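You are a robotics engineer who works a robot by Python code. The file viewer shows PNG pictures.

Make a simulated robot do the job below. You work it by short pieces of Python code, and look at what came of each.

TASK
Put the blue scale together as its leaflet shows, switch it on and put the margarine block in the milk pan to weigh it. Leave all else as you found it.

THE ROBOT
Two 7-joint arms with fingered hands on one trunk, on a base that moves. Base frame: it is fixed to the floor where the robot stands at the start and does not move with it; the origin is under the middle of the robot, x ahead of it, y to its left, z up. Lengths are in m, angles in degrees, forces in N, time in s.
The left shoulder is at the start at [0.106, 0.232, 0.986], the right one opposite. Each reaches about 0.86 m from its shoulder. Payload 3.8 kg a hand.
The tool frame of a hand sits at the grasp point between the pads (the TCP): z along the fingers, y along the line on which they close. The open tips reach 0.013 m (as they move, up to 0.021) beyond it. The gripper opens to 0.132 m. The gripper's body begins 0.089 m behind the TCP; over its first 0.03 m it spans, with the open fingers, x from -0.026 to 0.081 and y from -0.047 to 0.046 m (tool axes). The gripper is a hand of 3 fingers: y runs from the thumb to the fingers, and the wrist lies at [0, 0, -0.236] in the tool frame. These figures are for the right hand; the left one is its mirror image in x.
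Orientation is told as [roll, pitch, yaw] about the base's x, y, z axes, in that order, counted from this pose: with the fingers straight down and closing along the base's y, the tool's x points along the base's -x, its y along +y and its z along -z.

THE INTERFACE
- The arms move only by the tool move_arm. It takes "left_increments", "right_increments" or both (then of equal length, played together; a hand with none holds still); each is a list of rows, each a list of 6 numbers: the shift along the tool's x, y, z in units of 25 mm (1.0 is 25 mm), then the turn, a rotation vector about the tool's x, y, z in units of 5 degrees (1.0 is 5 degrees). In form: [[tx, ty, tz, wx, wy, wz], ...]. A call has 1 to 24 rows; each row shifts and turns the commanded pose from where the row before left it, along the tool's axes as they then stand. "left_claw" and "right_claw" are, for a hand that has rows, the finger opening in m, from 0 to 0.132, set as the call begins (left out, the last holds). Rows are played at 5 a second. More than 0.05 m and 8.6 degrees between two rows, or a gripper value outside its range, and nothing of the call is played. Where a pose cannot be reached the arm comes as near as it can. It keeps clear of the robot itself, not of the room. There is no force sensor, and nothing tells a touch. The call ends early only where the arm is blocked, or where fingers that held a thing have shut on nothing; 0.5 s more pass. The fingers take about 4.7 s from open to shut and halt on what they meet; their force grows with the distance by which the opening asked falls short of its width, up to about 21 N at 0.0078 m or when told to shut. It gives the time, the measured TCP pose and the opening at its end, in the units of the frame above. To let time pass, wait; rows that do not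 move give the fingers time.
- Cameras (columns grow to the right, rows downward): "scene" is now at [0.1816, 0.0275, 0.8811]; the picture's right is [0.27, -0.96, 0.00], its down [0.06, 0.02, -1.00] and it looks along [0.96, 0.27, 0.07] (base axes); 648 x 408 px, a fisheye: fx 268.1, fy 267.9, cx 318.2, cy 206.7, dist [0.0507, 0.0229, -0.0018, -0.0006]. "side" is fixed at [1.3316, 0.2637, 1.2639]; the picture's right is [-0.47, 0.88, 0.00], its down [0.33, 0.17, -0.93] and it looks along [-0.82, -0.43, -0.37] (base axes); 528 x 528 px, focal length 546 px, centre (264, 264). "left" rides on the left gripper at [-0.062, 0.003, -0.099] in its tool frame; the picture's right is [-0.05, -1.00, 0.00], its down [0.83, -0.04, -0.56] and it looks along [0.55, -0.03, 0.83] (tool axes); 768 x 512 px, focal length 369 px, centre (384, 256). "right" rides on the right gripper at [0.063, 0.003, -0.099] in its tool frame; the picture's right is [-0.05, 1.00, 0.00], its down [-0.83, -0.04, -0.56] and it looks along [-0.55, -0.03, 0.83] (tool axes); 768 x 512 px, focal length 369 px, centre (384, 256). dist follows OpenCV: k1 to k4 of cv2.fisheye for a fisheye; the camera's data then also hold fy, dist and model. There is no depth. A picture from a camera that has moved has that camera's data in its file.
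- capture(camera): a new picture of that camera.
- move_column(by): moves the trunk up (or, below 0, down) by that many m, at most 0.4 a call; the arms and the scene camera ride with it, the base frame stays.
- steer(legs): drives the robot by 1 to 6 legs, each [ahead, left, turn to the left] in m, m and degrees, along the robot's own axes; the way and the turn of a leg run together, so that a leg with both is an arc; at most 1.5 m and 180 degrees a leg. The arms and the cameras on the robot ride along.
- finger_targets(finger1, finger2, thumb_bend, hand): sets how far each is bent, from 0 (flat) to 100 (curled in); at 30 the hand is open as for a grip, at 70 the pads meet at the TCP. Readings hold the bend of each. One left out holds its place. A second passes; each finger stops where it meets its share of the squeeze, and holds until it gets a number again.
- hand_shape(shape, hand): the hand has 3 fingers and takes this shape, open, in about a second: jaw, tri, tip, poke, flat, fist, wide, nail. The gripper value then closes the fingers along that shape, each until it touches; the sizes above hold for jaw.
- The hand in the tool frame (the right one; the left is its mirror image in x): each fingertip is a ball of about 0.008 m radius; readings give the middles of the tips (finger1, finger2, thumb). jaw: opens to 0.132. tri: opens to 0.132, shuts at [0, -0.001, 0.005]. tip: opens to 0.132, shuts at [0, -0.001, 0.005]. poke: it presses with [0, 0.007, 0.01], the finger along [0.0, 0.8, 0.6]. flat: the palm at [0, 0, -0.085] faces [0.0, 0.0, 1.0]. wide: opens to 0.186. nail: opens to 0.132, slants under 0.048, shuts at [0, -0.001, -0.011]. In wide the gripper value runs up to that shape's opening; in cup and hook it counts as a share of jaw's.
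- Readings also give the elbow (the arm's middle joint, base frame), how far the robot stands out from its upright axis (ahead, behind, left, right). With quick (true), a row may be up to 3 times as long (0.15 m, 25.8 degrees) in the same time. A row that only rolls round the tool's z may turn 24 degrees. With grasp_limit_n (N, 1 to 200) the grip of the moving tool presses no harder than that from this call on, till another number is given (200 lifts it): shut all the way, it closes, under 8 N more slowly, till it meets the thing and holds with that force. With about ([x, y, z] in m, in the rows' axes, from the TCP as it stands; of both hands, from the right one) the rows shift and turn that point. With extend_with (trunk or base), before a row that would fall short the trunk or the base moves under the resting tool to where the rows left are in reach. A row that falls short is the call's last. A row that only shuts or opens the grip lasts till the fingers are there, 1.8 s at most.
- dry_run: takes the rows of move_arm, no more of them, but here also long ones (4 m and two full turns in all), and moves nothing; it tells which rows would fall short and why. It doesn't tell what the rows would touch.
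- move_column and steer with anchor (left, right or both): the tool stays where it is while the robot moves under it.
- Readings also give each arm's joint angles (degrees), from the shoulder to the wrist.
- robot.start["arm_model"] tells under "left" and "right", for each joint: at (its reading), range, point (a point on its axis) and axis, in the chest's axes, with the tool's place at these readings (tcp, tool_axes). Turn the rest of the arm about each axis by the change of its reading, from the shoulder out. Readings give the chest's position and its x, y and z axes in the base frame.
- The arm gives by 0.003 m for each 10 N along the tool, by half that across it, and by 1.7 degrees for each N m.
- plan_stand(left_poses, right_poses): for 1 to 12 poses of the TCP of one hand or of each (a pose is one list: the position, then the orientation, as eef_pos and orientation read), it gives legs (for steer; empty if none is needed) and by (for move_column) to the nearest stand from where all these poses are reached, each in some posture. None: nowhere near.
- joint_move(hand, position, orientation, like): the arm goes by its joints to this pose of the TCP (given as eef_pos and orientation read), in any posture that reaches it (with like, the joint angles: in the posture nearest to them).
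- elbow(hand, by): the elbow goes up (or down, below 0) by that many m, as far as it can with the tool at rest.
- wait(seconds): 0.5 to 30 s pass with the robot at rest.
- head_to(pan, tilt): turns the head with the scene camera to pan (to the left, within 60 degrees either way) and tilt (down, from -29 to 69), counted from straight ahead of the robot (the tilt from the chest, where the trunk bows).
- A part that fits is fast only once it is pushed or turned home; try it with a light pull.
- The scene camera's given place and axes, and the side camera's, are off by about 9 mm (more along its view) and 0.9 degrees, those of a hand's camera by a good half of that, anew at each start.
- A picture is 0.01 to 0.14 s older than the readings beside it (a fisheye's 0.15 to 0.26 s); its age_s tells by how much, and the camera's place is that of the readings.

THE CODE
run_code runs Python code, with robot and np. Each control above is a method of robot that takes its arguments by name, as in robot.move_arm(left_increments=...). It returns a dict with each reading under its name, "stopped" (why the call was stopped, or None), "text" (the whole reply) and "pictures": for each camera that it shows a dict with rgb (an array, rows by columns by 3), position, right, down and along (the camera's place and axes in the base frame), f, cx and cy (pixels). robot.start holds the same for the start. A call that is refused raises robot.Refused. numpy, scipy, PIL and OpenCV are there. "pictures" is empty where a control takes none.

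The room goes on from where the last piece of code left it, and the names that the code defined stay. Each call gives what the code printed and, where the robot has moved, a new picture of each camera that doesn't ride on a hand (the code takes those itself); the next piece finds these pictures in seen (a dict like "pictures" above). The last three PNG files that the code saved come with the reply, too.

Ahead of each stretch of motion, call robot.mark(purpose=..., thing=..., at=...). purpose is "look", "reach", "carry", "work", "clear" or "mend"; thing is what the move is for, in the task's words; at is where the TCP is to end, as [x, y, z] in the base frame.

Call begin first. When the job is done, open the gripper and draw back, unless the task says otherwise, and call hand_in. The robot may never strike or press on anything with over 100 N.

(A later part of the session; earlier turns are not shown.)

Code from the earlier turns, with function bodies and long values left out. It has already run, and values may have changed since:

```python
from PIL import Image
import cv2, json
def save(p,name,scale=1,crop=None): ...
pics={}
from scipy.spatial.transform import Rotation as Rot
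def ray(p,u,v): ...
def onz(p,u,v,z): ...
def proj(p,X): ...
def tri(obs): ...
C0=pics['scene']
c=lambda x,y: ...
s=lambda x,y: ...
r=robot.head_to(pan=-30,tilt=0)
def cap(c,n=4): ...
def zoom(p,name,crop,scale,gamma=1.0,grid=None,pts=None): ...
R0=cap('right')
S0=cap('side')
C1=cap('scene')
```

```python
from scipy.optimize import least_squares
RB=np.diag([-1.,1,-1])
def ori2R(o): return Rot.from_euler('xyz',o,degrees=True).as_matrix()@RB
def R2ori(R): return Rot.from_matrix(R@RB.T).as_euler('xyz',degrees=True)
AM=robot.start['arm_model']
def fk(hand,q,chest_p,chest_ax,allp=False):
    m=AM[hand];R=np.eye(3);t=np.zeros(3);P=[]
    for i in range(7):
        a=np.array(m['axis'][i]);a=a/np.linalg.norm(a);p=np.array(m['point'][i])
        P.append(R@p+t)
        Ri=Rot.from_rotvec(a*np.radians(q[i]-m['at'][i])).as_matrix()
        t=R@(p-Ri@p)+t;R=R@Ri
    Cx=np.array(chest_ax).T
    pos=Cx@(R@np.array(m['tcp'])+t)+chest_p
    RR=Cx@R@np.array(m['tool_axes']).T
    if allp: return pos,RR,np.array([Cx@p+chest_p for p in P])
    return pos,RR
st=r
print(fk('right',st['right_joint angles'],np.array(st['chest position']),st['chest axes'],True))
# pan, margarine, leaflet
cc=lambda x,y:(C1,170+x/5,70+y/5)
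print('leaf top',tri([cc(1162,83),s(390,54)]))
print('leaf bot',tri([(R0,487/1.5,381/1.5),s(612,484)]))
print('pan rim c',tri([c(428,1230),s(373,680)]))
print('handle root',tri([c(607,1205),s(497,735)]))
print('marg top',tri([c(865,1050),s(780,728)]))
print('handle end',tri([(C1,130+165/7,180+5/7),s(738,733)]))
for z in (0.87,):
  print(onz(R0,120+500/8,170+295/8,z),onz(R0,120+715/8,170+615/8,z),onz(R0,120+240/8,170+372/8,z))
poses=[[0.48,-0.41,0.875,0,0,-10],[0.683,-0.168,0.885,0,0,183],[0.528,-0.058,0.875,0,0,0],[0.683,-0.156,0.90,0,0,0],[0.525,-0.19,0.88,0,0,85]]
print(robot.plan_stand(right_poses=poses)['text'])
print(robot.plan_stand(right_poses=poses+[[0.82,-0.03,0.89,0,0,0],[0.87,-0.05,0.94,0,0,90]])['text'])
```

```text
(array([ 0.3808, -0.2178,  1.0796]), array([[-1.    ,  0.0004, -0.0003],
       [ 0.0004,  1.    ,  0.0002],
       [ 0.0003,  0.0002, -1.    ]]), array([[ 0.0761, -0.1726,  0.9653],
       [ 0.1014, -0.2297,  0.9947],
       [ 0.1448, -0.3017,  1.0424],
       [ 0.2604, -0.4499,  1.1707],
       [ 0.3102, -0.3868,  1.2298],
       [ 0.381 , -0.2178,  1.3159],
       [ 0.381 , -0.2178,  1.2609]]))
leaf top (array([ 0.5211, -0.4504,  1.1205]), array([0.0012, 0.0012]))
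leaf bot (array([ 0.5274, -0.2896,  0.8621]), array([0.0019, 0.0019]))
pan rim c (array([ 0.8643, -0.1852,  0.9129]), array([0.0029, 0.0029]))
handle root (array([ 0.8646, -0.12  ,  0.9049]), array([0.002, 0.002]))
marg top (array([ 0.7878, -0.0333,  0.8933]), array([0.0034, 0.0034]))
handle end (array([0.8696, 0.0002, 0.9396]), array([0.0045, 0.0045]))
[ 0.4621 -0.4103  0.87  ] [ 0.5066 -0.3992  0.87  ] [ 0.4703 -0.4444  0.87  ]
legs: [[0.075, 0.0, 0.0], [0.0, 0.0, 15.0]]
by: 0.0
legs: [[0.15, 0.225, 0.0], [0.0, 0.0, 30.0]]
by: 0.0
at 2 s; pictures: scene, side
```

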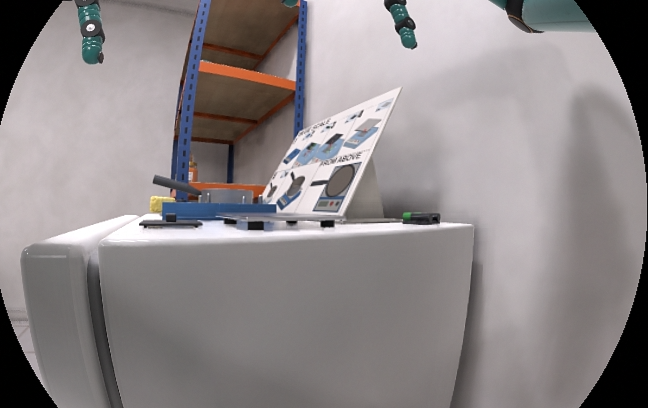

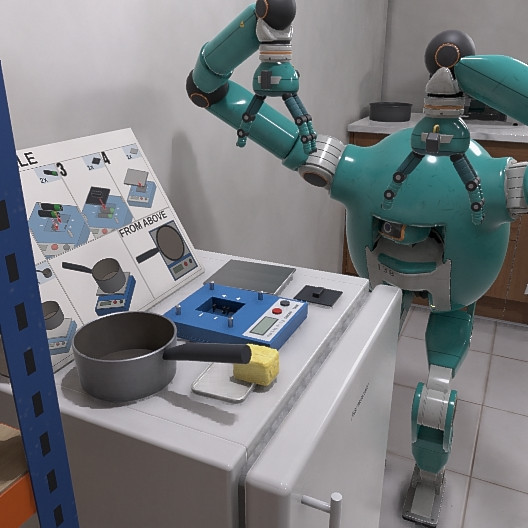

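```python
L0=cap('left')
for u,v in [(885,245),(800,535),(565,240),(660,243)]:
    print(onz(L0,u/1.5,v/1.5,0.0))
for u,v in [(790,238),(1150,240),(700,232),(650,200)]:
    print(onz(L0,u/1.5,v/1.5,0.858))
print(onz(R0,410/1.5,100/1.5,0),onz(R0,388/1.5,5/1.5,0))
print('knee',tri([(L0,560/1.5,328/1.5),(S0,436,408)]))
print('body front',tri([(L0,660/1.5,482/1.5),(S0,405,280)]))
print('shelf post',tri([(C0,423,120),(C1,186,120)]))
```

```text
[ 0.1287 -0.5524  0.    ]
[-0.7446 -0.6202  0.    ]
[0.1048 0.1042 0.    ]
[ 0.1087 -0.0905  0.    ]
[ 0.4101 -0.0005  0.858 ]
[ 0.4178 -0.1647  0.858 ]
[0.4108 0.041  0.858 ]
[0.4238 0.0654 0.858 ]
[ 0.4405 -0.5386  0.    ] [ 0.2904 -0.5445  0.    ]
knee (array([0.1258, 0.109 , 0.4229]), array([0.0043, 0.0043]))
body front (array([0.1743, 0.0152, 0.7713]), array([0.0006, 0.0006]))
shelf post (array([ 0.6568, -0.049 ,  1.0472]), array([0.0245, 0.0245]))
at 2 s; pictures: none, as the robot has not moved
```

```python
robot.mark(purpose='reach',thing='first battery of the blue scale',at=[0.484,-0.405,0.875])
r=robot.move_column(by=0.19,anchor='right')
print(r['text']); st=r
```

```text
time: 5.0
left_eef_pos: [0.4303, 0.0968, 1.1934]
left_orientation: [-0.2, 0.0, 0.1]
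left_opening: 0.1318
left_shape: jaw
left_bend: [30.0, 30.0, 30.0]
left_fingertips: [[-0.0114, 0.074, 0.0052], [0.0123, 0.0736, 0.0047], [0.0003, -0.0749, 0.0044]]
left_joint angles: [113.1, 49.9, -54.5, 90.8, -70.0, 114.8, -16.5]
left_elbow: [0.3247, 0.3433, 1.2999]
right_eef_pos: [0.3822, -0.2195, 1.0782]
right_orientation: [0.0, 0.0, 0.1]
right_opening: 0.1319
right_shape: jaw
right_bend: [30.0, 30.0, 30.0]
right_fingertips: [[0.012, 0.0744, 0.0046], [-0.012, 0.0742, 0.0039], [0.0013, -0.0751, 0.0037]]
right_joint angles: [130.8, 80.0, -101.4, 119.6, 117.3, -81.8, -30.1]
right_elbow: [0.2097, -0.4611, 1.3442]
trunk travel left (down, up): [-0.463, 0.018]
robot x, y, heading: [0.0003, -0.0005, 0.0]
stands out: [0.517, 0.28, 0.417, 0.536]
chest position: [-0.0015, -0.0006, 1.1677]
chest axes: [[0.9779, 0.0, -0.2089], [0.0, 1.0, 0.0], [0.2089, 0.0, 0.9779]]
head pan, tilt: [-30.0, 0.0]
at 5 s; pictures: scene, side
```

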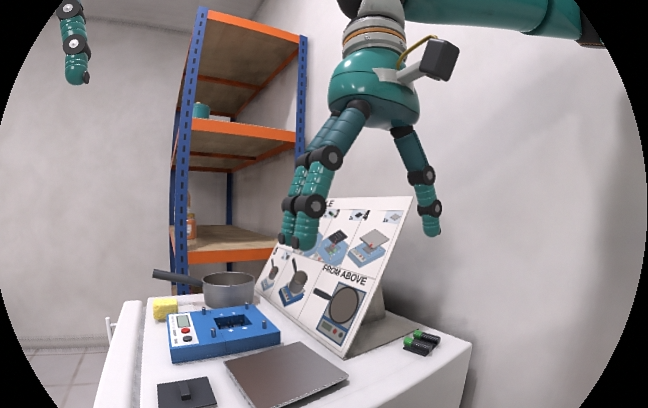

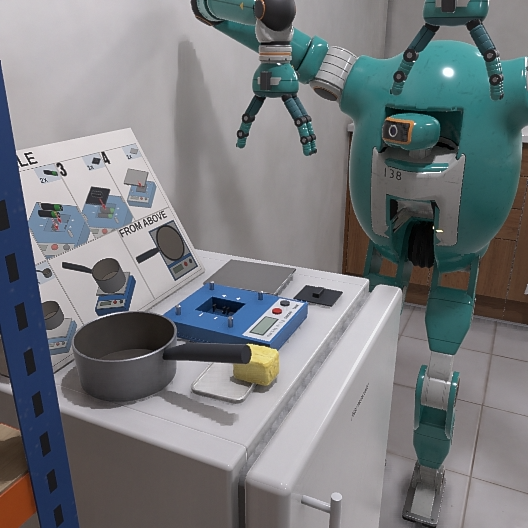

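```python
L1=cap('left');S1=cap('side');C2=cap('scene');R1=cap('right')
save(L1,'l.png',1.5)
def chest_for(base,hd,cp=np.array([-0.0018,0,1.1677]),ca=np.array([[0.9779,0,-0.2089],[0,1,0],[0.2089,0,0.9779]])):
    Rz=Rot.from_euler('z',hd,degrees=True).as_matrix()
    return Rz@cp+np.array([base[0],base[1],0]),(Rz@ca.T).T
def ik(hand,pos,R,q0,cp,ca):
    rg=np.array(AM[hand]['range']);q0=np.clip(q0,rg[:,0]+.01,rg[:,1]-.01)
    def f(q):
        p,RR=fk(hand,q,cp,ca)
        return np.r_[(p-pos)*1000,Rot.from_matrix(RR@R.T).as_rotvec()*300,(q-q0)*0.02]
    s_=least_squares(f,q0,bounds=(rg[:,0],rg[:,1]))
    p,RR,P=fk(hand,s_.x,cp,ca,True)
    return s_.x,np.linalg.norm(s_.fun[:6]),P[3]
cp,ca=chest_for((0.18,0.08),12)
q=np.array(st['right_joint angles'])
print(fk('right',q,cp,ca)[0])
for p_,y_ in [((0.5,-0.25,1.0),13),((0.47,-0.38,0.95),13),((0.484,-0.405,0.875),13),((0.49,-0.44,0.875),13),((0.47,-0.38,0.95),13),((0.5,-0.25,0.96),-20),((0.58,-0.18,0.96),-90),((0.68,-0.16,0.93),-177),((0.68,-0.16,0.89),-177)]:
    q,e,el=ik('right',np.array(p_),ori2R([0,0,y_]),q,cp,ca);print(p_,y_,q.round(0),round(e,2),el)
zoom(C2,'c.png',(390,315,455,365),14,0.7)
```

```text
[ 0.598  -0.0548  1.0784]
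(0.5, -0.25, 1.0) 13 [ 121.  126. -106.  142.  102.  -86.  -53.] 0.01 [ 0.2853 -0.4578  1.2487]
(0.47, -0.38, 0.95) 13 [ 114.  145. -113.  131.   93.  -83.  -84.] 0.01 [ 0.1815 -0.4501  1.2222]
(0.484, -0.405, 0.875) 13 [ 114.  139. -129.  123.   86.  -68.  -86.] 0.0 [ 0.2116 -0.457   1.2233]
(0.49, -0.44, 0.875) 13 [ 115.  138. -129.  116.   89.  -68.  -93.] 0.0 [ 0.2129 -0.4573  1.2223]
(0.47, -0.38, 0.95) 13 [ 114.  145. -113.  131.   93.  -83.  -84.] 0.0 [ 0.1815 -0.4501  1.2219]
(0.5, -0.25, 0.96) -20 [ 117.  124. -112.  143.   95.  -79.  -20.] 0.01 [ 0.2913 -0.4568  1.252 ]
(0.58, -0.18, 0.96) -90 [ 117.  100. -111.  131.   99.  -72.   60.] 0.01 [ 0.4144 -0.4128  1.285 ]
(0.68, -0.16, 0.93) -177 [ 114.   84. -115.  108.  104.  -65.  139.] 0.01 [ 0.4891 -0.3563  1.2868]
(0.68, -0.16, 0.89) -177 [ 110.   81. -116.  108.  101.  -59.  140.] 0.0 [ 0.5011 -0.3498  1.2729]
at 5 s; pictures: l.png, c.png
```

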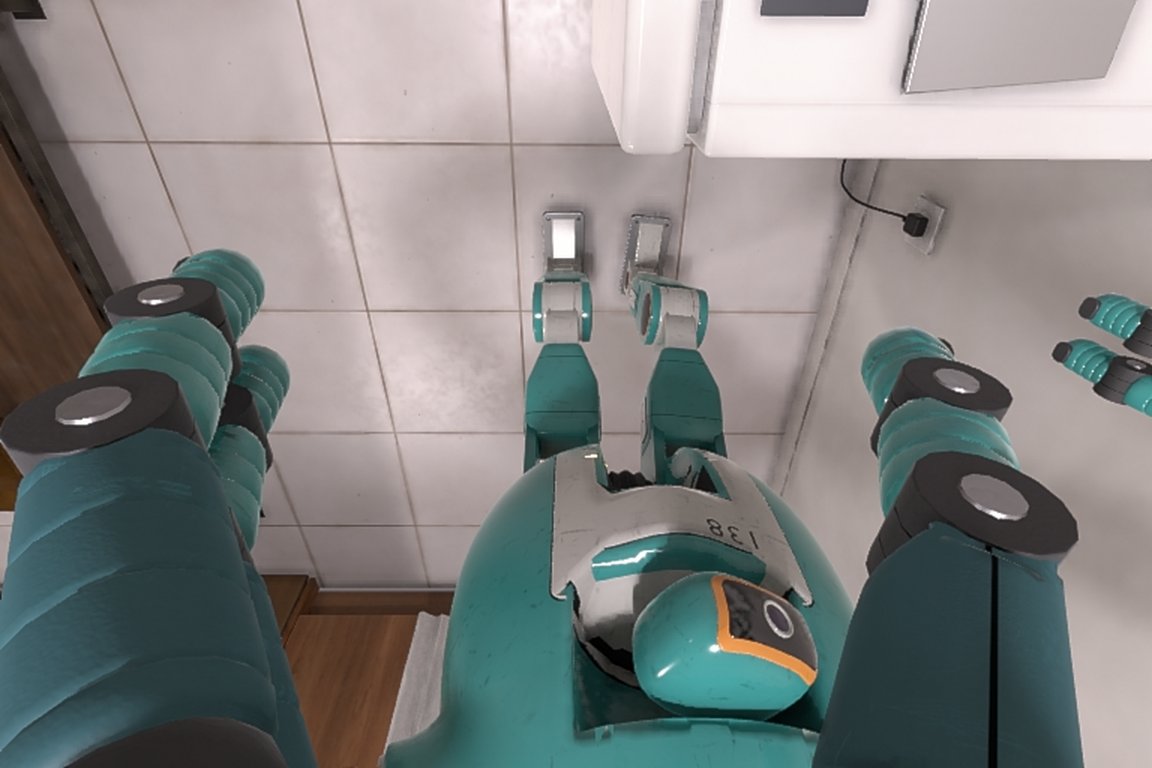

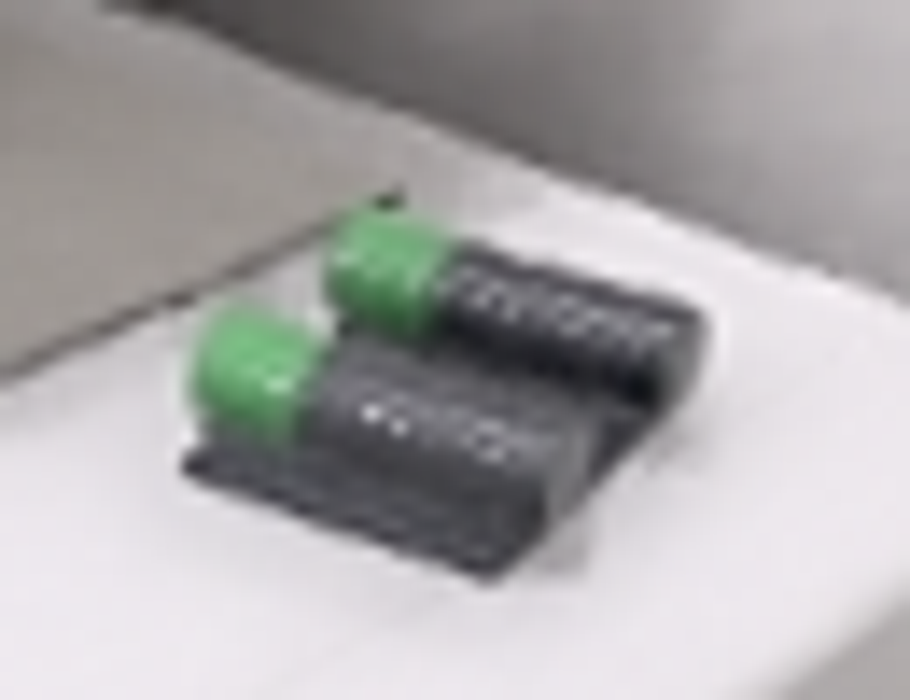

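```python
print('knee',tri([(L1,562/1.5,312/1.5),(S1,436,388)]))
for b,h in [((0.14,0.08),0),((0.14,0.06),4)]:
  cp,ca=chest_for(b,h)
  q=np.array(st['right_joint angles'])
  print(fk('right',q,cp,ca)[0])
  for p_,y_ in [((0.5,-0.25,1.0),13),((0.45,-0.38,0.95),13),((0.484,-0.405,0.875),13),((0.49,-0.44,0.875),13),((0.47,-0.38,0.95),13),((0.5,-0.25,0.96),-20),((0.58,-0.18,0.96),-90),((0.68,-0.16,0.93),-177),((0.68,-0.16,0.89),-177),((0.528,-0.058,0.87),-177)]:
    q,e,el=ik('right',np.array(p_),ori2R([0,0,y_]),q,cp,ca);print(p_,y_,q.round(0),round(e,2),el)
```

```text
knee (array([0.0677, 0.1005, 0.4436]), array([0.0013, 0.0013]))
[ 0.5209 -0.1388  1.0784]
(0.5, -0.25, 1.0) 13 [ 122.   98. -109.  126.  105.  -77.  -56.] 0.0 [ 0.2794 -0.4427  1.2965]
(0.45, -0.38, 0.95) 13 [ 115.  117. -114.  123.   97.  -75.  -79.] 0.0 [ 0.1748 -0.4691  1.2621]
(0.484, -0.405, 0.875) 13 [ 106.  106. -121.  111.   97.  -58.  -83.] 0.0 [ 0.2337 -0.4646  1.2637]
(0.49, -0.44, 0.875) 13 [ 105.  106. -121.  105.  101.  -58.  -91.] 0.0 [ 0.2334 -0.4649  1.2628]
(0.47, -0.38, 0.95) 13 [ 112.  113. -112.  119.   99.  -73.  -79.] 0.0 [ 0.1958 -0.4676  1.2674]
(0.5, -0.25, 0.96) -20 [ 116.   96. -110.  126.  100.  -71.  -22.] 0.01 [ 0.2899 -0.4422  1.2878]
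(0.58, -0.18, 0.96) -90 [ 119.   76. -112.  111.  107.  -67.   51.] 0.01 [ 0.3837 -0.3782  1.3043]
(0.68, -0.16, 0.93) -177 [ 117.   57. -119.   85.  118.  -62.  124.] 0.01 [ 0.4493 -0.3024  1.2927]
(0.68, -0.16, 0.89) -177 [ 113.   55. -120.   84.  117.  -58.  125.] 0.0 [ 0.4587 -0.2982  1.2726]
(0.528, -0.058, 0.87) -177 [ 120.   52. -122.  118.   98.  -48.  167.] 0.01 [ 0.4596 -0.2732  1.3025]
[ 0.5352 -0.1317  1.0784]
(0.5, -0.25, 1.0) 13 [ 123.  102. -109.  130.  104.  -78.  -51.] 0.0 [ 0.2955 -0.461   1.2918]
(0.45, -0.38, 0.95) 13 [ 115.  124. -114.  128.   96.  -76.  -76.] 0.0 [ 0.179  -0.487   1.2535]
(0.484, -0.405, 0.875) 13 [ 107.  112. -123.  117.   94.  -59.  -79.] 0.0 [ 0.2378 -0.4833  1.2619]
(0.49, -0.44, 0.875) 13 [ 107.  113. -123.  110.   97.  -59.  -87.] 0.0 [ 0.2351 -0.4838  1.2614]
(0.47, -0.38, 0.95) 13 [ 113.  120. -113.  124.   97.  -75.  -76.] 0.0 [ 0.2005 -0.486   1.2607]
(0.5, -0.25, 0.96) -20 [ 116.  100. -110.  131.   99.  -72.  -17.] 0.01 [ 0.306  -0.4598  1.2846]
(0.58, -0.18, 0.96) -90 [ 118.   79. -111.  115.  105.  -68.   56.] 0.01 [ 0.4009 -0.3951  1.302 ]
(0.68, -0.16, 0.93) -177 [ 117.   62. -118.   89.  115.  -62.  130.] 0.01 [ 0.4633 -0.3226  1.2931]
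(0.68, -0.16, 0.89) -177 [ 113.   60. -119.   89.  113.  -58.  130.] 0.0 [ 0.473  -0.3177  1.2738]
(0.528, -0.058, 0.87) -177 [ 122.   53. -124.  121.   97.  -46.  172.] 0.03 [ 0.4797 -0.2716  1.3101]
at 5 s; pictures: none, as the robot has not moved
```

```python
robot.mark(purpose='reach',thing='first battery of the blue scale',at=[0.484,-0.405,0.875])
r=robot.steer(legs=[[0.14,0.10,0]]);print(r['stopped'])
r=robot.head_to(pan=-40,tilt=24);print(r['text']);st=r
R2=cap('right');C2=cap('scene');S2=cap('side');L2=cap('left')
save(R2,'r.png',2);save(C2,'c.png',4,(140,90,520,330))
```

```text
stopped in leg 1: the robot was blocked; the commanded pose is now the measured one
time: 13.8
left_eef_pos: [0.5375, 0.1749, 1.1965]
left_orientation: [-0.2, -0.1, 0.1]
left_opening: 0.1318
left_shape: jaw
left_bend: [30.0, 30.0, 30.0]
left_fingertips: [[-0.0114, 0.074, 0.0052], [0.0123, 0.0736, 0.0047], [0.0003, -0.0749, 0.0044]]
left_joint angles: [113.2, 50.0, -54.4, 90.8, -70.0, 114.8, -16.5]
left_elbow: [0.4381, 0.4181, 1.2966]
right_eef_pos: [0.4902, -0.1414, 1.0805]
right_orientation: [0.0, -0.1, 0.1]
right_opening: 0.1319
right_shape: jaw
right_bend: [30.0, 30.0, 30.0]
right_fingertips: [[0.012, 0.0744, 0.0046], [-0.012, 0.0742, 0.0039], [0.0013, -0.0751, 0.0037]]
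right_joint angles: [131.0, 80.1, -101.3, 119.7, 117.3, -81.9, -30.0]
right_elbow: [0.323, -0.3885, 1.343]
trunk travel left (down, up): [-0.463, 0.019]
robot x, y, heading: [0.1078, 0.0739, -0.1]
stands out: [0.515, 0.28, 0.417, 0.537]
chest position: [0.1083, 0.0772, 1.1679]
chest axes: [[0.9781, 0.0008, -0.2082], [-0.0008, 1.0, 0.0001], [0.2082, 0.0, 0.9781]]
head pan, tilt: [-40.1, 24.1]
at 14 s; pictures: scene, side, r.png, c.png
```

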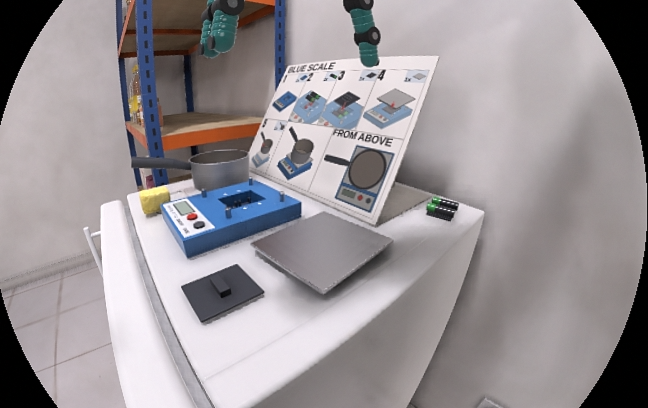

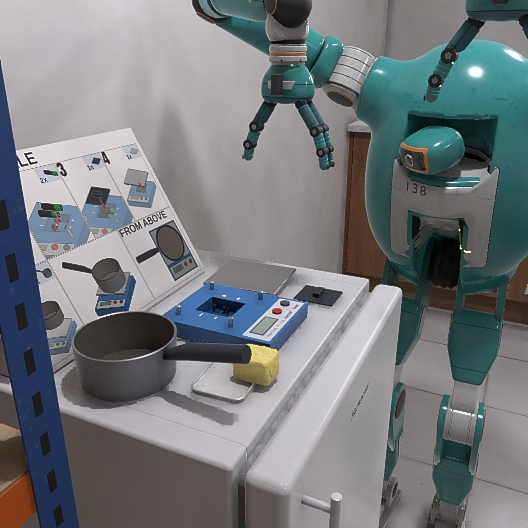

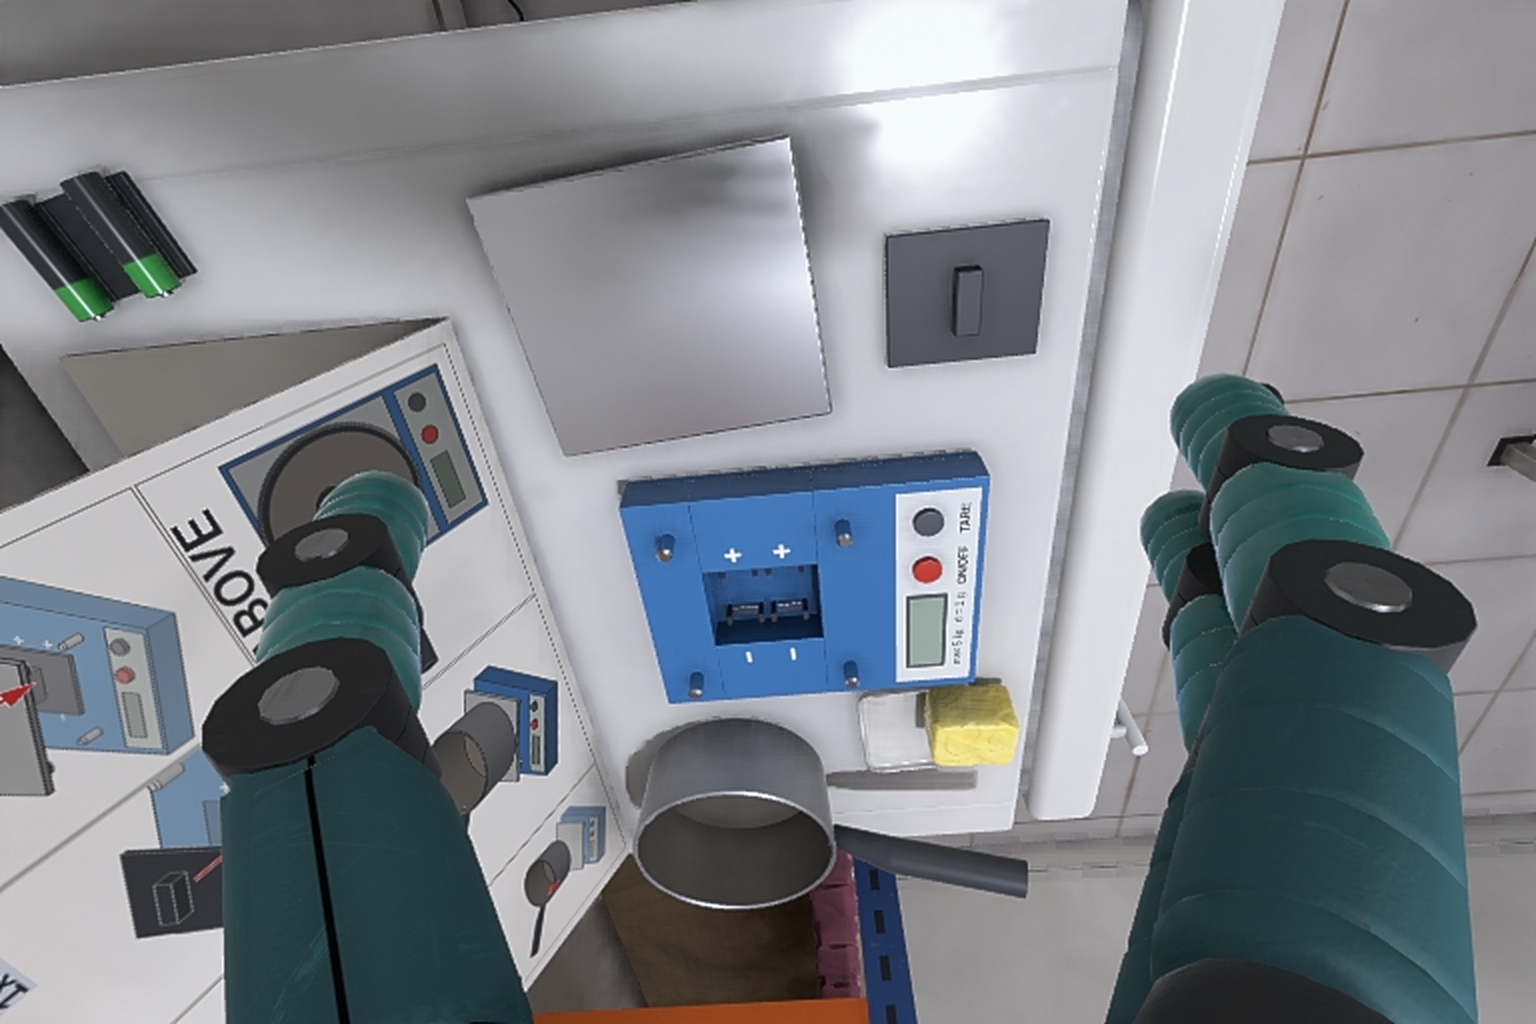

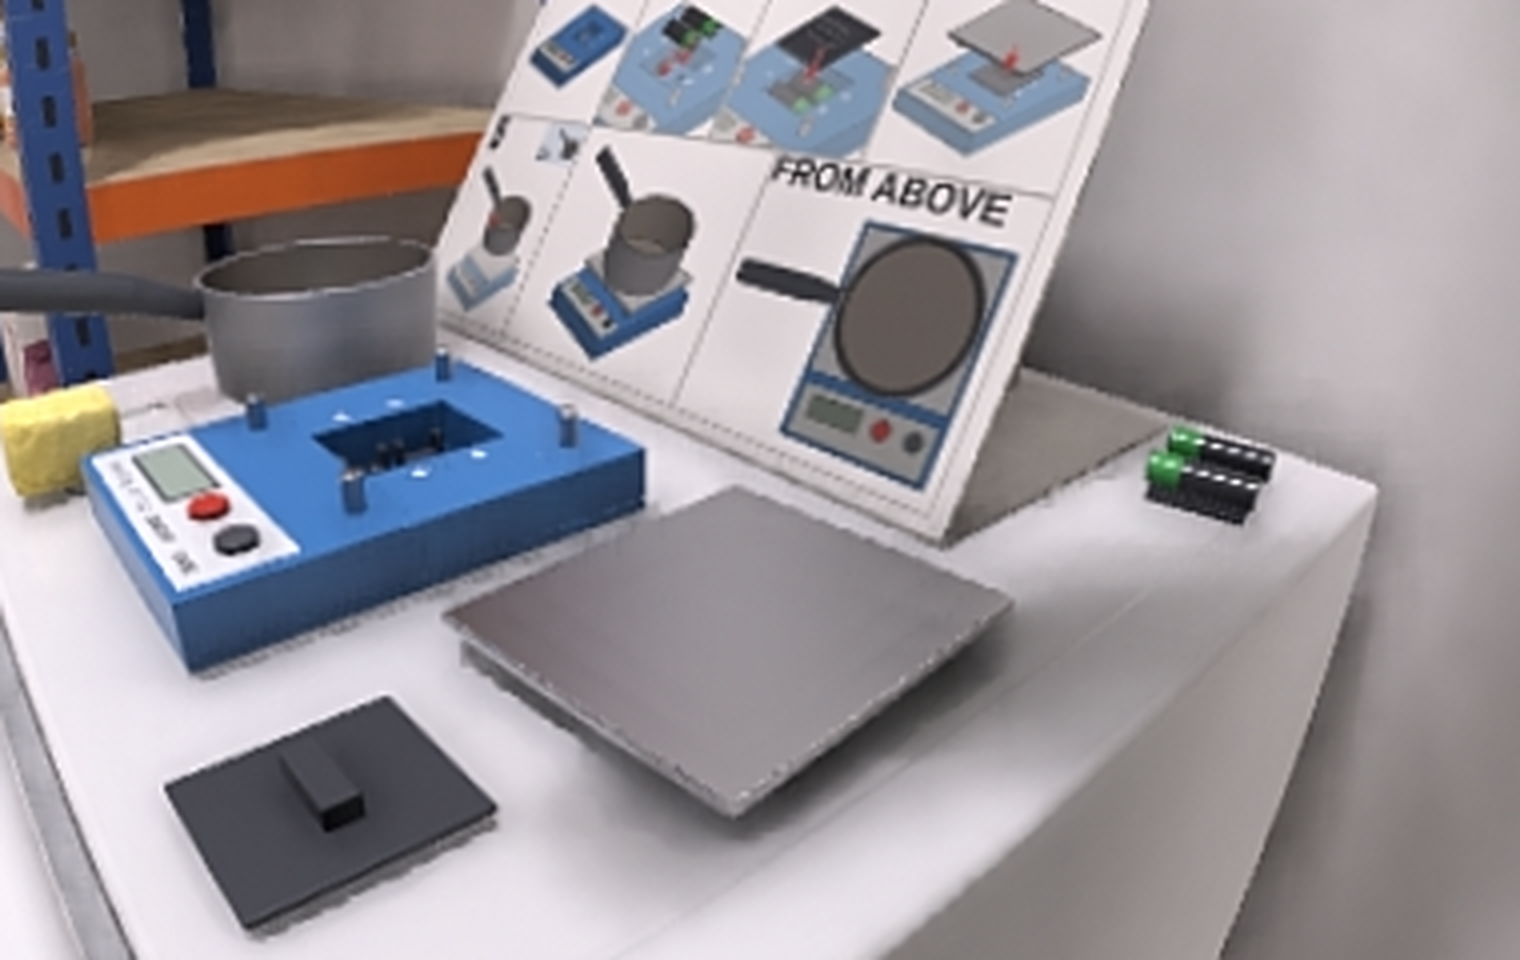

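```python
zoom(R2,'a.png',(320,250,440,355),12,0.6)
zoom(R2,'b.png',(0,75,110,170),12,0.6)
zoom(C2,'c.png',(250,50,450,230),7,1)
d=np.abs(S2['rgb']-S0['rgb']).mean(2)
print(d[260:420,60:330].mean(), cv2.phaseCorrelate(S0['rgb'][280:420,60:320].mean(2),S2['rgb'][280:420,60:320].mean(2)))
```

```text
5.1964351851851855 ((-0.022294352885495528, -0.001514119585110052), 0.9732000703809277)
at 14 s; pictures: a.png, b.png, c.png
```

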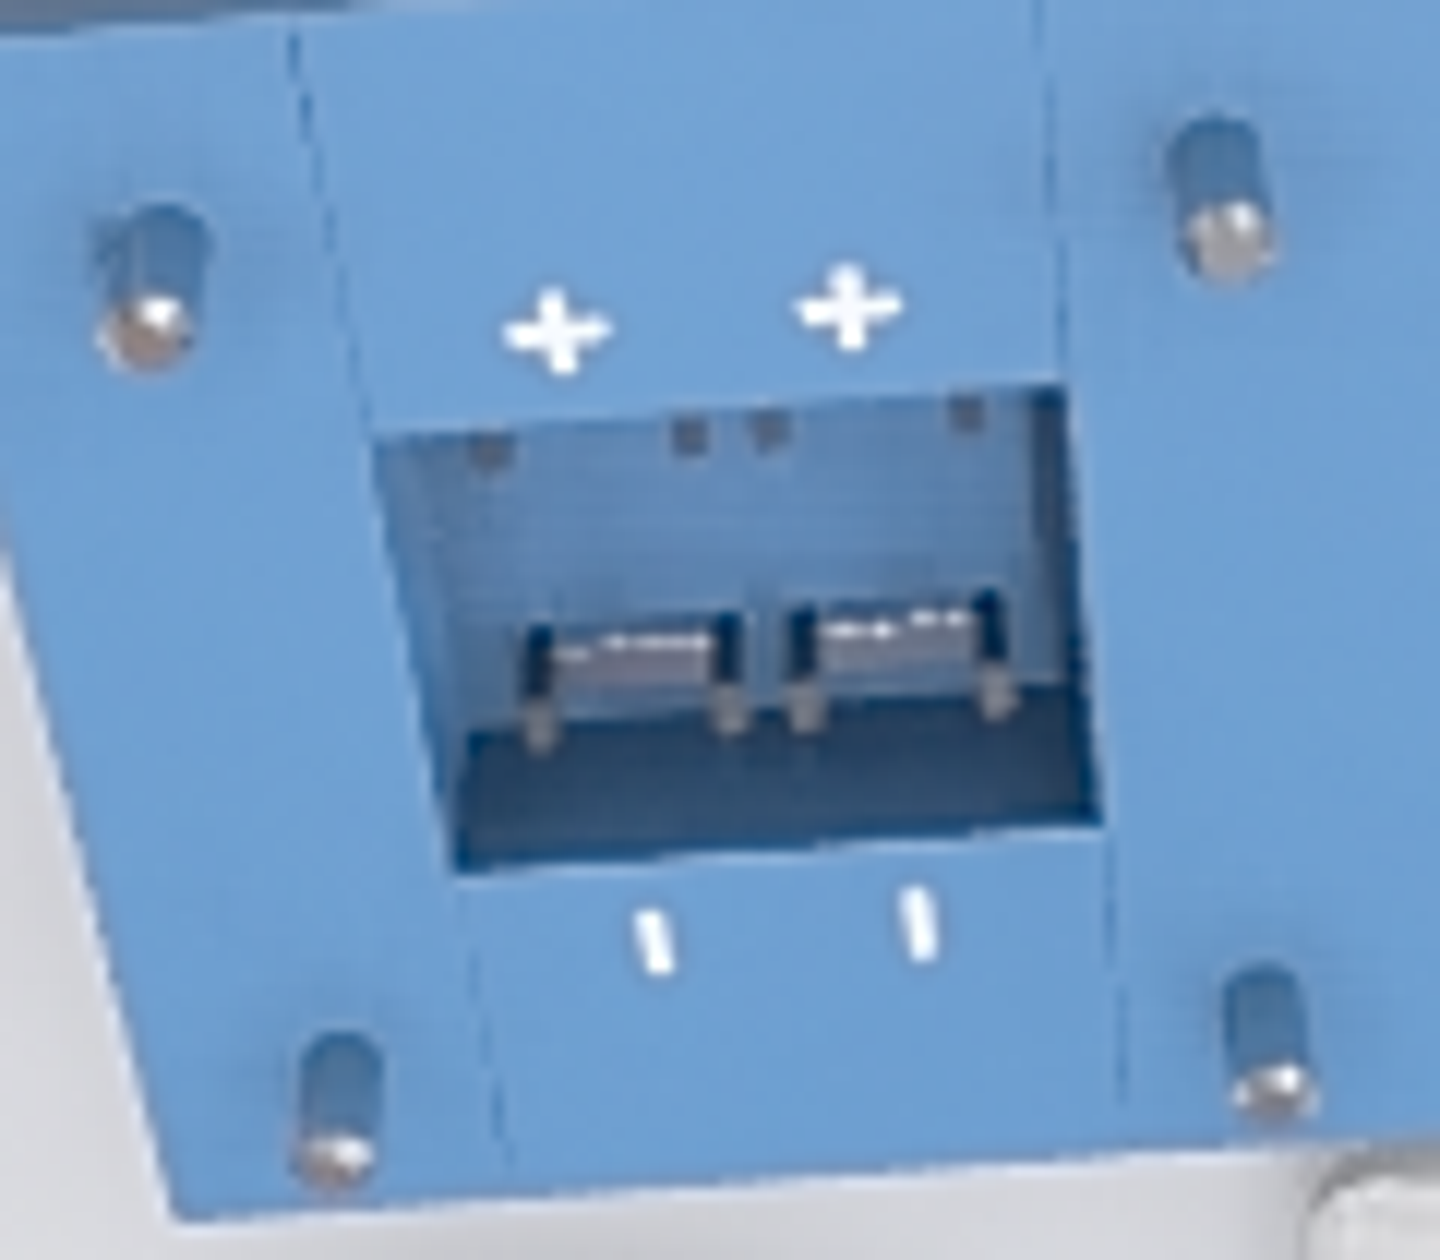

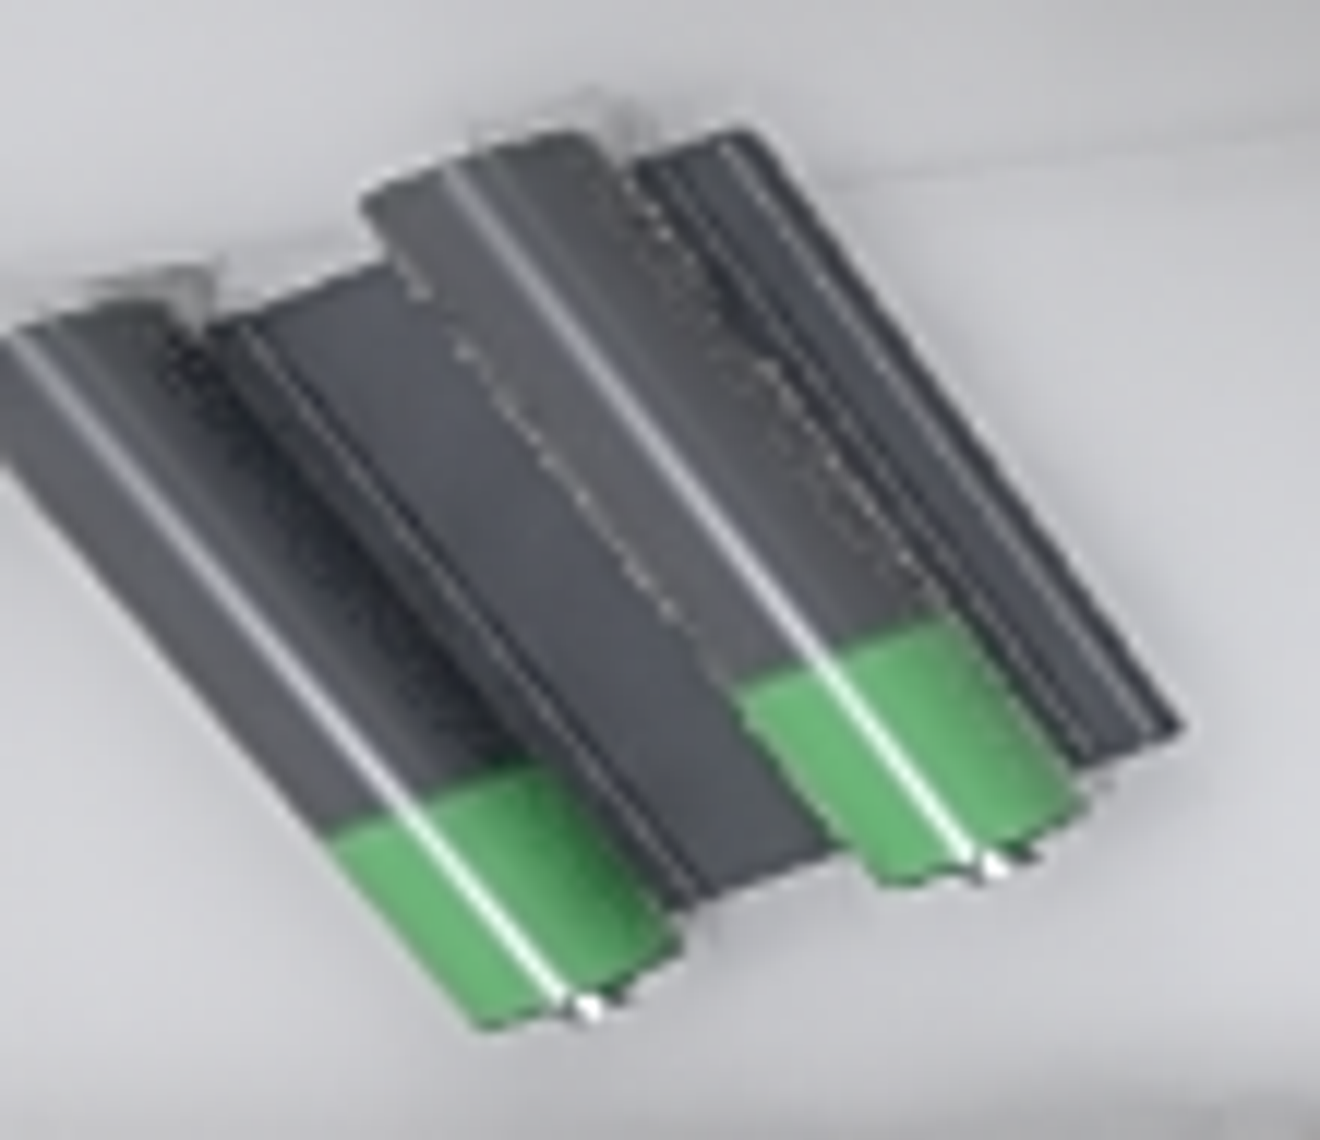

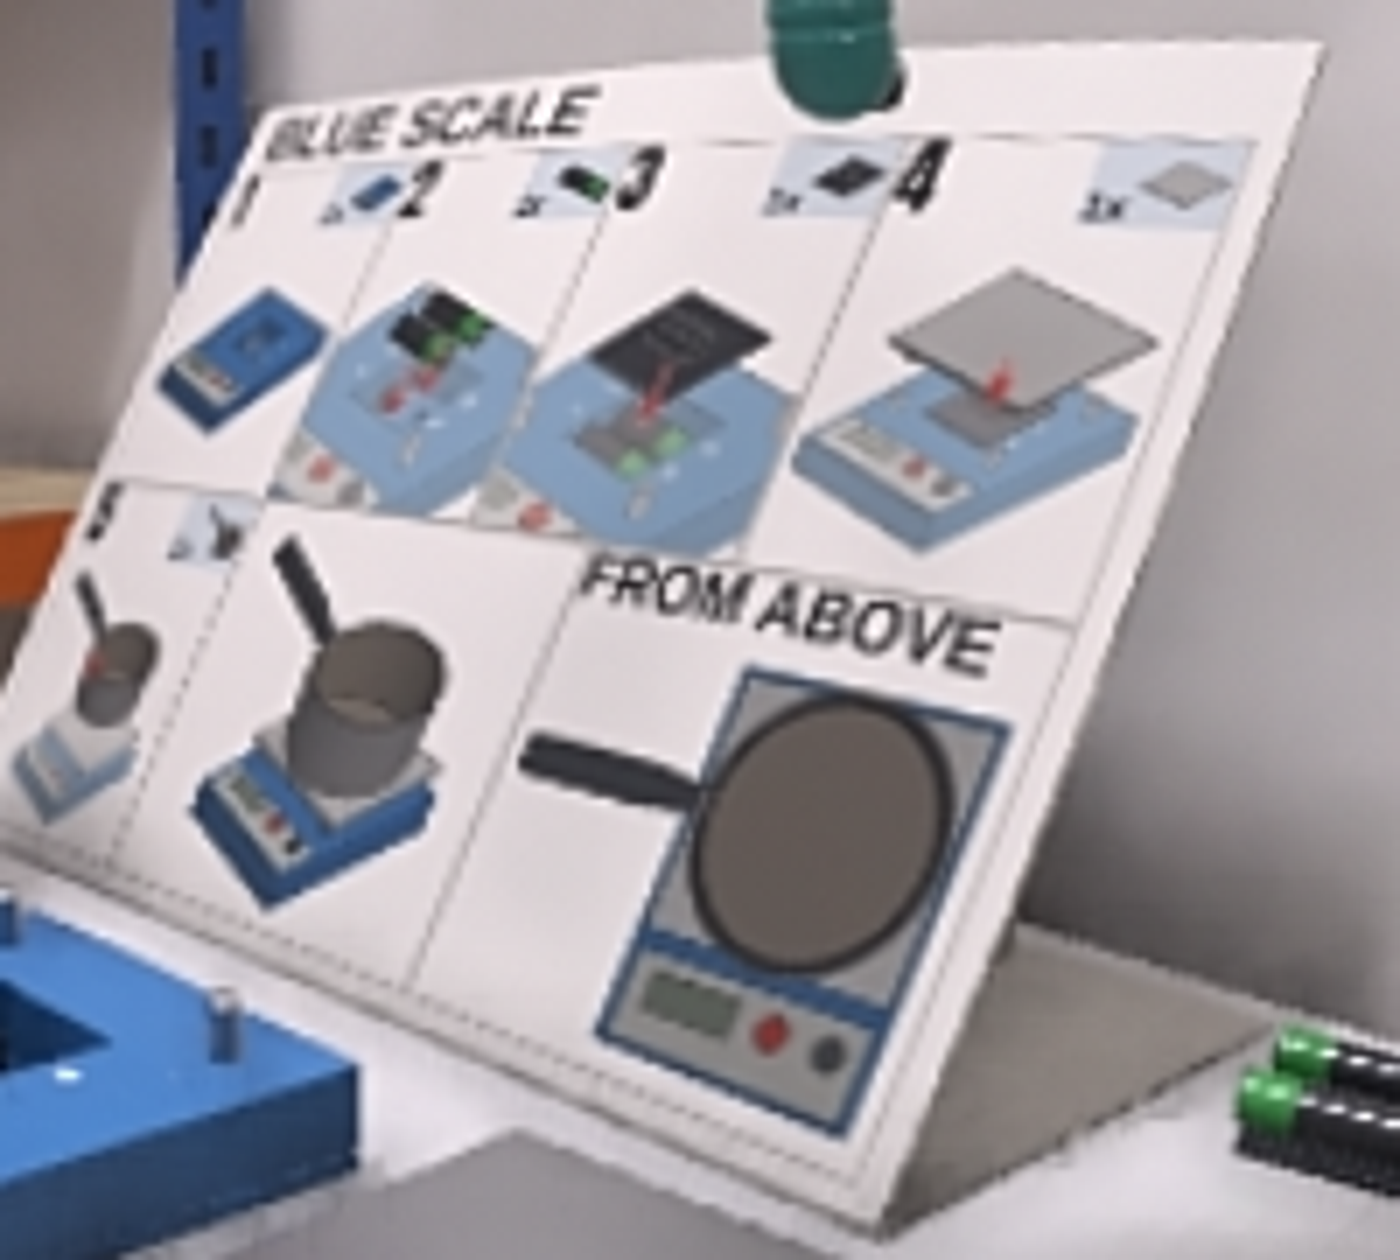

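```python
views={};obs={}
def addv(n,p,kind,stand): views[n]=dict(p=p,kind=kind,stand=stand);obs[n]={}
def addo(n,crop,sc,**kw):
    for k,(x,y) in kw.items(): obs[n][k]=(crop[0]+x/sc,crop[1]+y/sc)
addv('R0',R0,'right',0);addv('R2',R2,'right',1);addv('S',S0,'side',None);addv('C2',C2,'scene',1)
addo('R0',(405,330),14,p1=(467,245),p2=(765,226),m1=(483,791),m2=(756,771),w1=(258,340),w2=(978,290),w3=(285,724),w4=(951,680),pin1=(90,285),pin2=(1190,203),f1=(366,567),f2=(563,553),f3=(640,551),f4=(840,537))
addo('R0',(320,160),4,red=(809,773),tare=(820,702),pl1=(95,218),pl2=(646,130),pl3=(191,590),pl4=(663,524),cv1=(778,257),cv2=(1058,235),cv3=(762,449),b2=(931,632),b1=(289,679),b3=(325,977))
addo('R2',(320,250),12,p1=(557,332),p2=(848,307),m1=(655,942),m2=(918,924),w1=(372,440),w2=(1063,383),w3=(456,874),w4=(1104,824),pin1=(147,334),pin2=(1228,242),pin3=(335,1160),pin4=(1276,1092),f1=(540,728),f2=(729,712),f3=(805,709),f4=(996,694),n1=(490,450),n2=(690,434),n3=(770,426),b3=(173,1222))
addo('R2',(0,0),2,red=(927,570),tare=(929,522),pl1=(467,200),pl2=(790,138),pl3=(564,456),pl4=(831,412),cv1=(886,236),cv2=(1049,219),cv3=(888,367),cv4=(1035,353),b2=(990,476),b1=(621,508),lf=(447,318),lb=(62,355))
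addo('R2',(0,75),12,nub1=(1000,862),nub2=(595,1003))
addo('S',(170,275),14,p1=(757,293),p2=(955,331),m1=(433,555),m2=(640,603),w1=(590,303),w2=(1055,405),w3=(352,487),pin1=(587,100),pin2=(1270,238),pin3=(113,435),pin4=(848,603),n1=(622,420),n2=(762,450),n3=(815,462))
addo('S',(0,110),3,red=(831,602),tare=(854,578),pl1=(695,449),pl2=(886,475),pl3=(612,517),cv1=(920,525),cv2=(1028,543),cv3=(882,565),cv4=(997,588),b2=(921,577),lt=(390,54),lf=(612,484))
addo('C2',(140,90),4,p1=(479,454),p2=(421,472),m1=(395,403),m2=(342,417),w1=(503,433),w3=(441,400),w4=(311,436),pin1=(569,409),pin2=(351,472),pin3=(443,353),pin4=(255,398),red=(208,503),tare=(236,538),pl1=(1015,598),pl2=(738,806),pl3=(737,484),pl4=(442,612),cv1=(497,808),cv2=(247,928),cv3=(387,695),cv4=(164,789),b2=(172,603),b1=(645,447),lf=(945,541),nub1=(1146,463),nub2=(1166,438))
addo('C2',(250,50),7,lt=(1324,43))
def corr(p,e,s=None):
    q=dict(p);B=np.array([p['right'],p['down'],p['along']]).T
    U,_,Vt=np.linalg.svd(B);B=U@Vt
    pos=p['position']+B@e[:3];B=B@Rot.from_rotvec(e[3:6]).as_matrix()
    if s is not None:
        pos=pos+s[:3];B=Rot.from_rotvec(s[3:6]).as_matrix()@B
    q['position']=pos;q['right'],q['down'],q['along']=B.T;return q
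kinds=['right','side','scene','left'];E={k:np.zeros(6) for k in kinds};P3={}
extra=[]
def BA(show=True):
    global E,P3,VC
    names=sorted({k for n in obs for k in obs[n] if sum(k in obs[m] for m in obs)>=2});vn=list(views)
    X0=np.array([tri([(views[n]['p'],*obs[n][k]) for n in obs if k in obs[n]])[0] for k in names])
    def un(x): return {k:x[6*i:6*i+6] for i,k in enumerate(kinds)},{n:x[24+6*i:30+6*i] for i,n in enumerate(vn)},dict(zip(names,x[24+6*len(vn):].reshape(-1,3)))
    def f(x):
        e,sv,X=un(x);res=[]
        for k in kinds:
            h=k in('right','left');res+=list(e[k][:3]/(0.003 if h else 0.006))+list(e[k][3:]/np.radians(0.35 if h else 0.6))
        for n in vn:
            v=views[n];sg=(0.0004,0.06) if v['stand']==CUR else (0.002,0.2)
            res+=list(sv[n][:3]/np.array([sg[0],sg[0],0.0005]))+list(sv[n][3:]/np.radians([0.06,0.06,sg[1]]))
            q=corr(v['p'],e[v['kind']],sv[n])
            for k,uv in obs[n].items():
                if k in X: res+=list((proj(q,X[k])-uv)/0.35)
        top=[k for k in ['p1','p2','m1','m2','w1','w2','w3','w4','b1','b2','b3'] if k in X];zm=np.mean([X[k][2] for k in top]);res+=[(X[k][2]-zm)/0.0002 for k in top]
        for g in extra: res+=list(g(e,X))
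        return np.array(res)
    s_=least_squares(f,np.r_[np.zeros(24+6*len(vn)),X0.ravel()],loss='soft_l1',x_scale=0.001)
    E,sv,P3=un(s_.x);VC={n:corr(views[n]['p'],E[views[n]['kind']],sv[n]) for n in vn}
    print('rms',np.sqrt(np.mean(s_.fun**2)))
    for k in kinds: print(k,E[k][:3]*1000,np.degrees(E[k][3:]))
    for n in vn: print(n,(sv[n][:3]*1000).round(2),np.degrees(sv[n][3:]).round(2))
    if show:
        for k in names: print(k,P3[k])
CUR=1
BA()
zoom(S2,'a.png',(220,0,360,180),6);zoom(S1,'b.png',(210,0,350,180),6)
```

```text
rms 0.7055227630541702
right [-0.5873  0.3061 -4.5434] [0.3564 0.1172 0.3688]
side [2.7184 7.1244 2.3781] [-0.4232 -0.2712  0.2248]
scene [-5.2812  1.7366 26.8614] [ 0.0083 -0.0499 -0.9069]
left [ 0. -0. -0.] [ 0.  0. -0.]
R0 [-1.67  0.49 -0.03] [0.   0.01 0.05]
R2 [ 0.03 -0.03  0.1 ] [ 0.01 -0.   -0.01]
S [-0.16  0.23 -0.04] [-0.   -0.    0.02]
C2 [ 0.03  0.   -0.03] [-0.  0.  0.]
b1 [ 0.6217 -0.2212  0.875 ]
b2 [ 0.6141 -0.0395  0.875 ]
b3 [ 0.7628 -0.2154  0.875 ]
cv1 [ 0.5046 -0.0896  0.8504]
cv2 [ 0.5012 -0.0207  0.8518]
cv3 [ 0.5651 -0.0865  0.851 ]
cv4 [ 0.562  -0.0175  0.8504]
f1 [ 0.7094 -0.1743  0.8639]
f2 [ 0.708  -0.1561  0.8644]
f3 [ 0.7081 -0.1489  0.8644]
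f4 [ 0.7068 -0.1306  0.8649]
lf [ 0.5302 -0.2913  0.8482]
lt [ 0.5362 -0.4387  1.1098]
m1 [ 0.7273 -0.1646  0.8751]
m2 [ 0.7262 -0.1392  0.8751]
n1 [ 0.6741 -0.1758  0.8658]
n2 [ 0.6733 -0.1575  0.8658]
n3 [ 0.6729 -0.1503  0.8657]
nub1 [ 0.5093 -0.4064  0.8575]
nub2 [ 0.5178 -0.4416  0.8576]
p1 [ 0.6545 -0.1678  0.875 ]
p2 [ 0.6532 -0.1426  0.8751]
pin1 [ 0.6423 -0.2005  0.8887]
pin2 [ 0.6386 -0.1109  0.8884]
pin3 [ 0.7408 -0.1959  0.8883]
pin4 [ 0.737  -0.1065  0.8884]
pl1 [ 0.4783 -0.2628  0.8596]
pl2 [ 0.4628 -0.13    0.8596]
pl3 [ 0.5985 -0.2479  0.8607]
pl4 [ 0.5823 -0.1147  0.8608]
red [ 0.6675 -0.0668  0.8783]
tare [ 0.6373 -0.068   0.878 ]
w1 [ 0.6654 -0.1851  0.875 ]
w2 [ 0.6627 -0.124   0.875 ]
w3 [ 0.7172 -0.1826  0.875 ]
w4 [ 0.7146 -0.1216  0.875 ]
at 14 s; pictures: a.png, b.png
```

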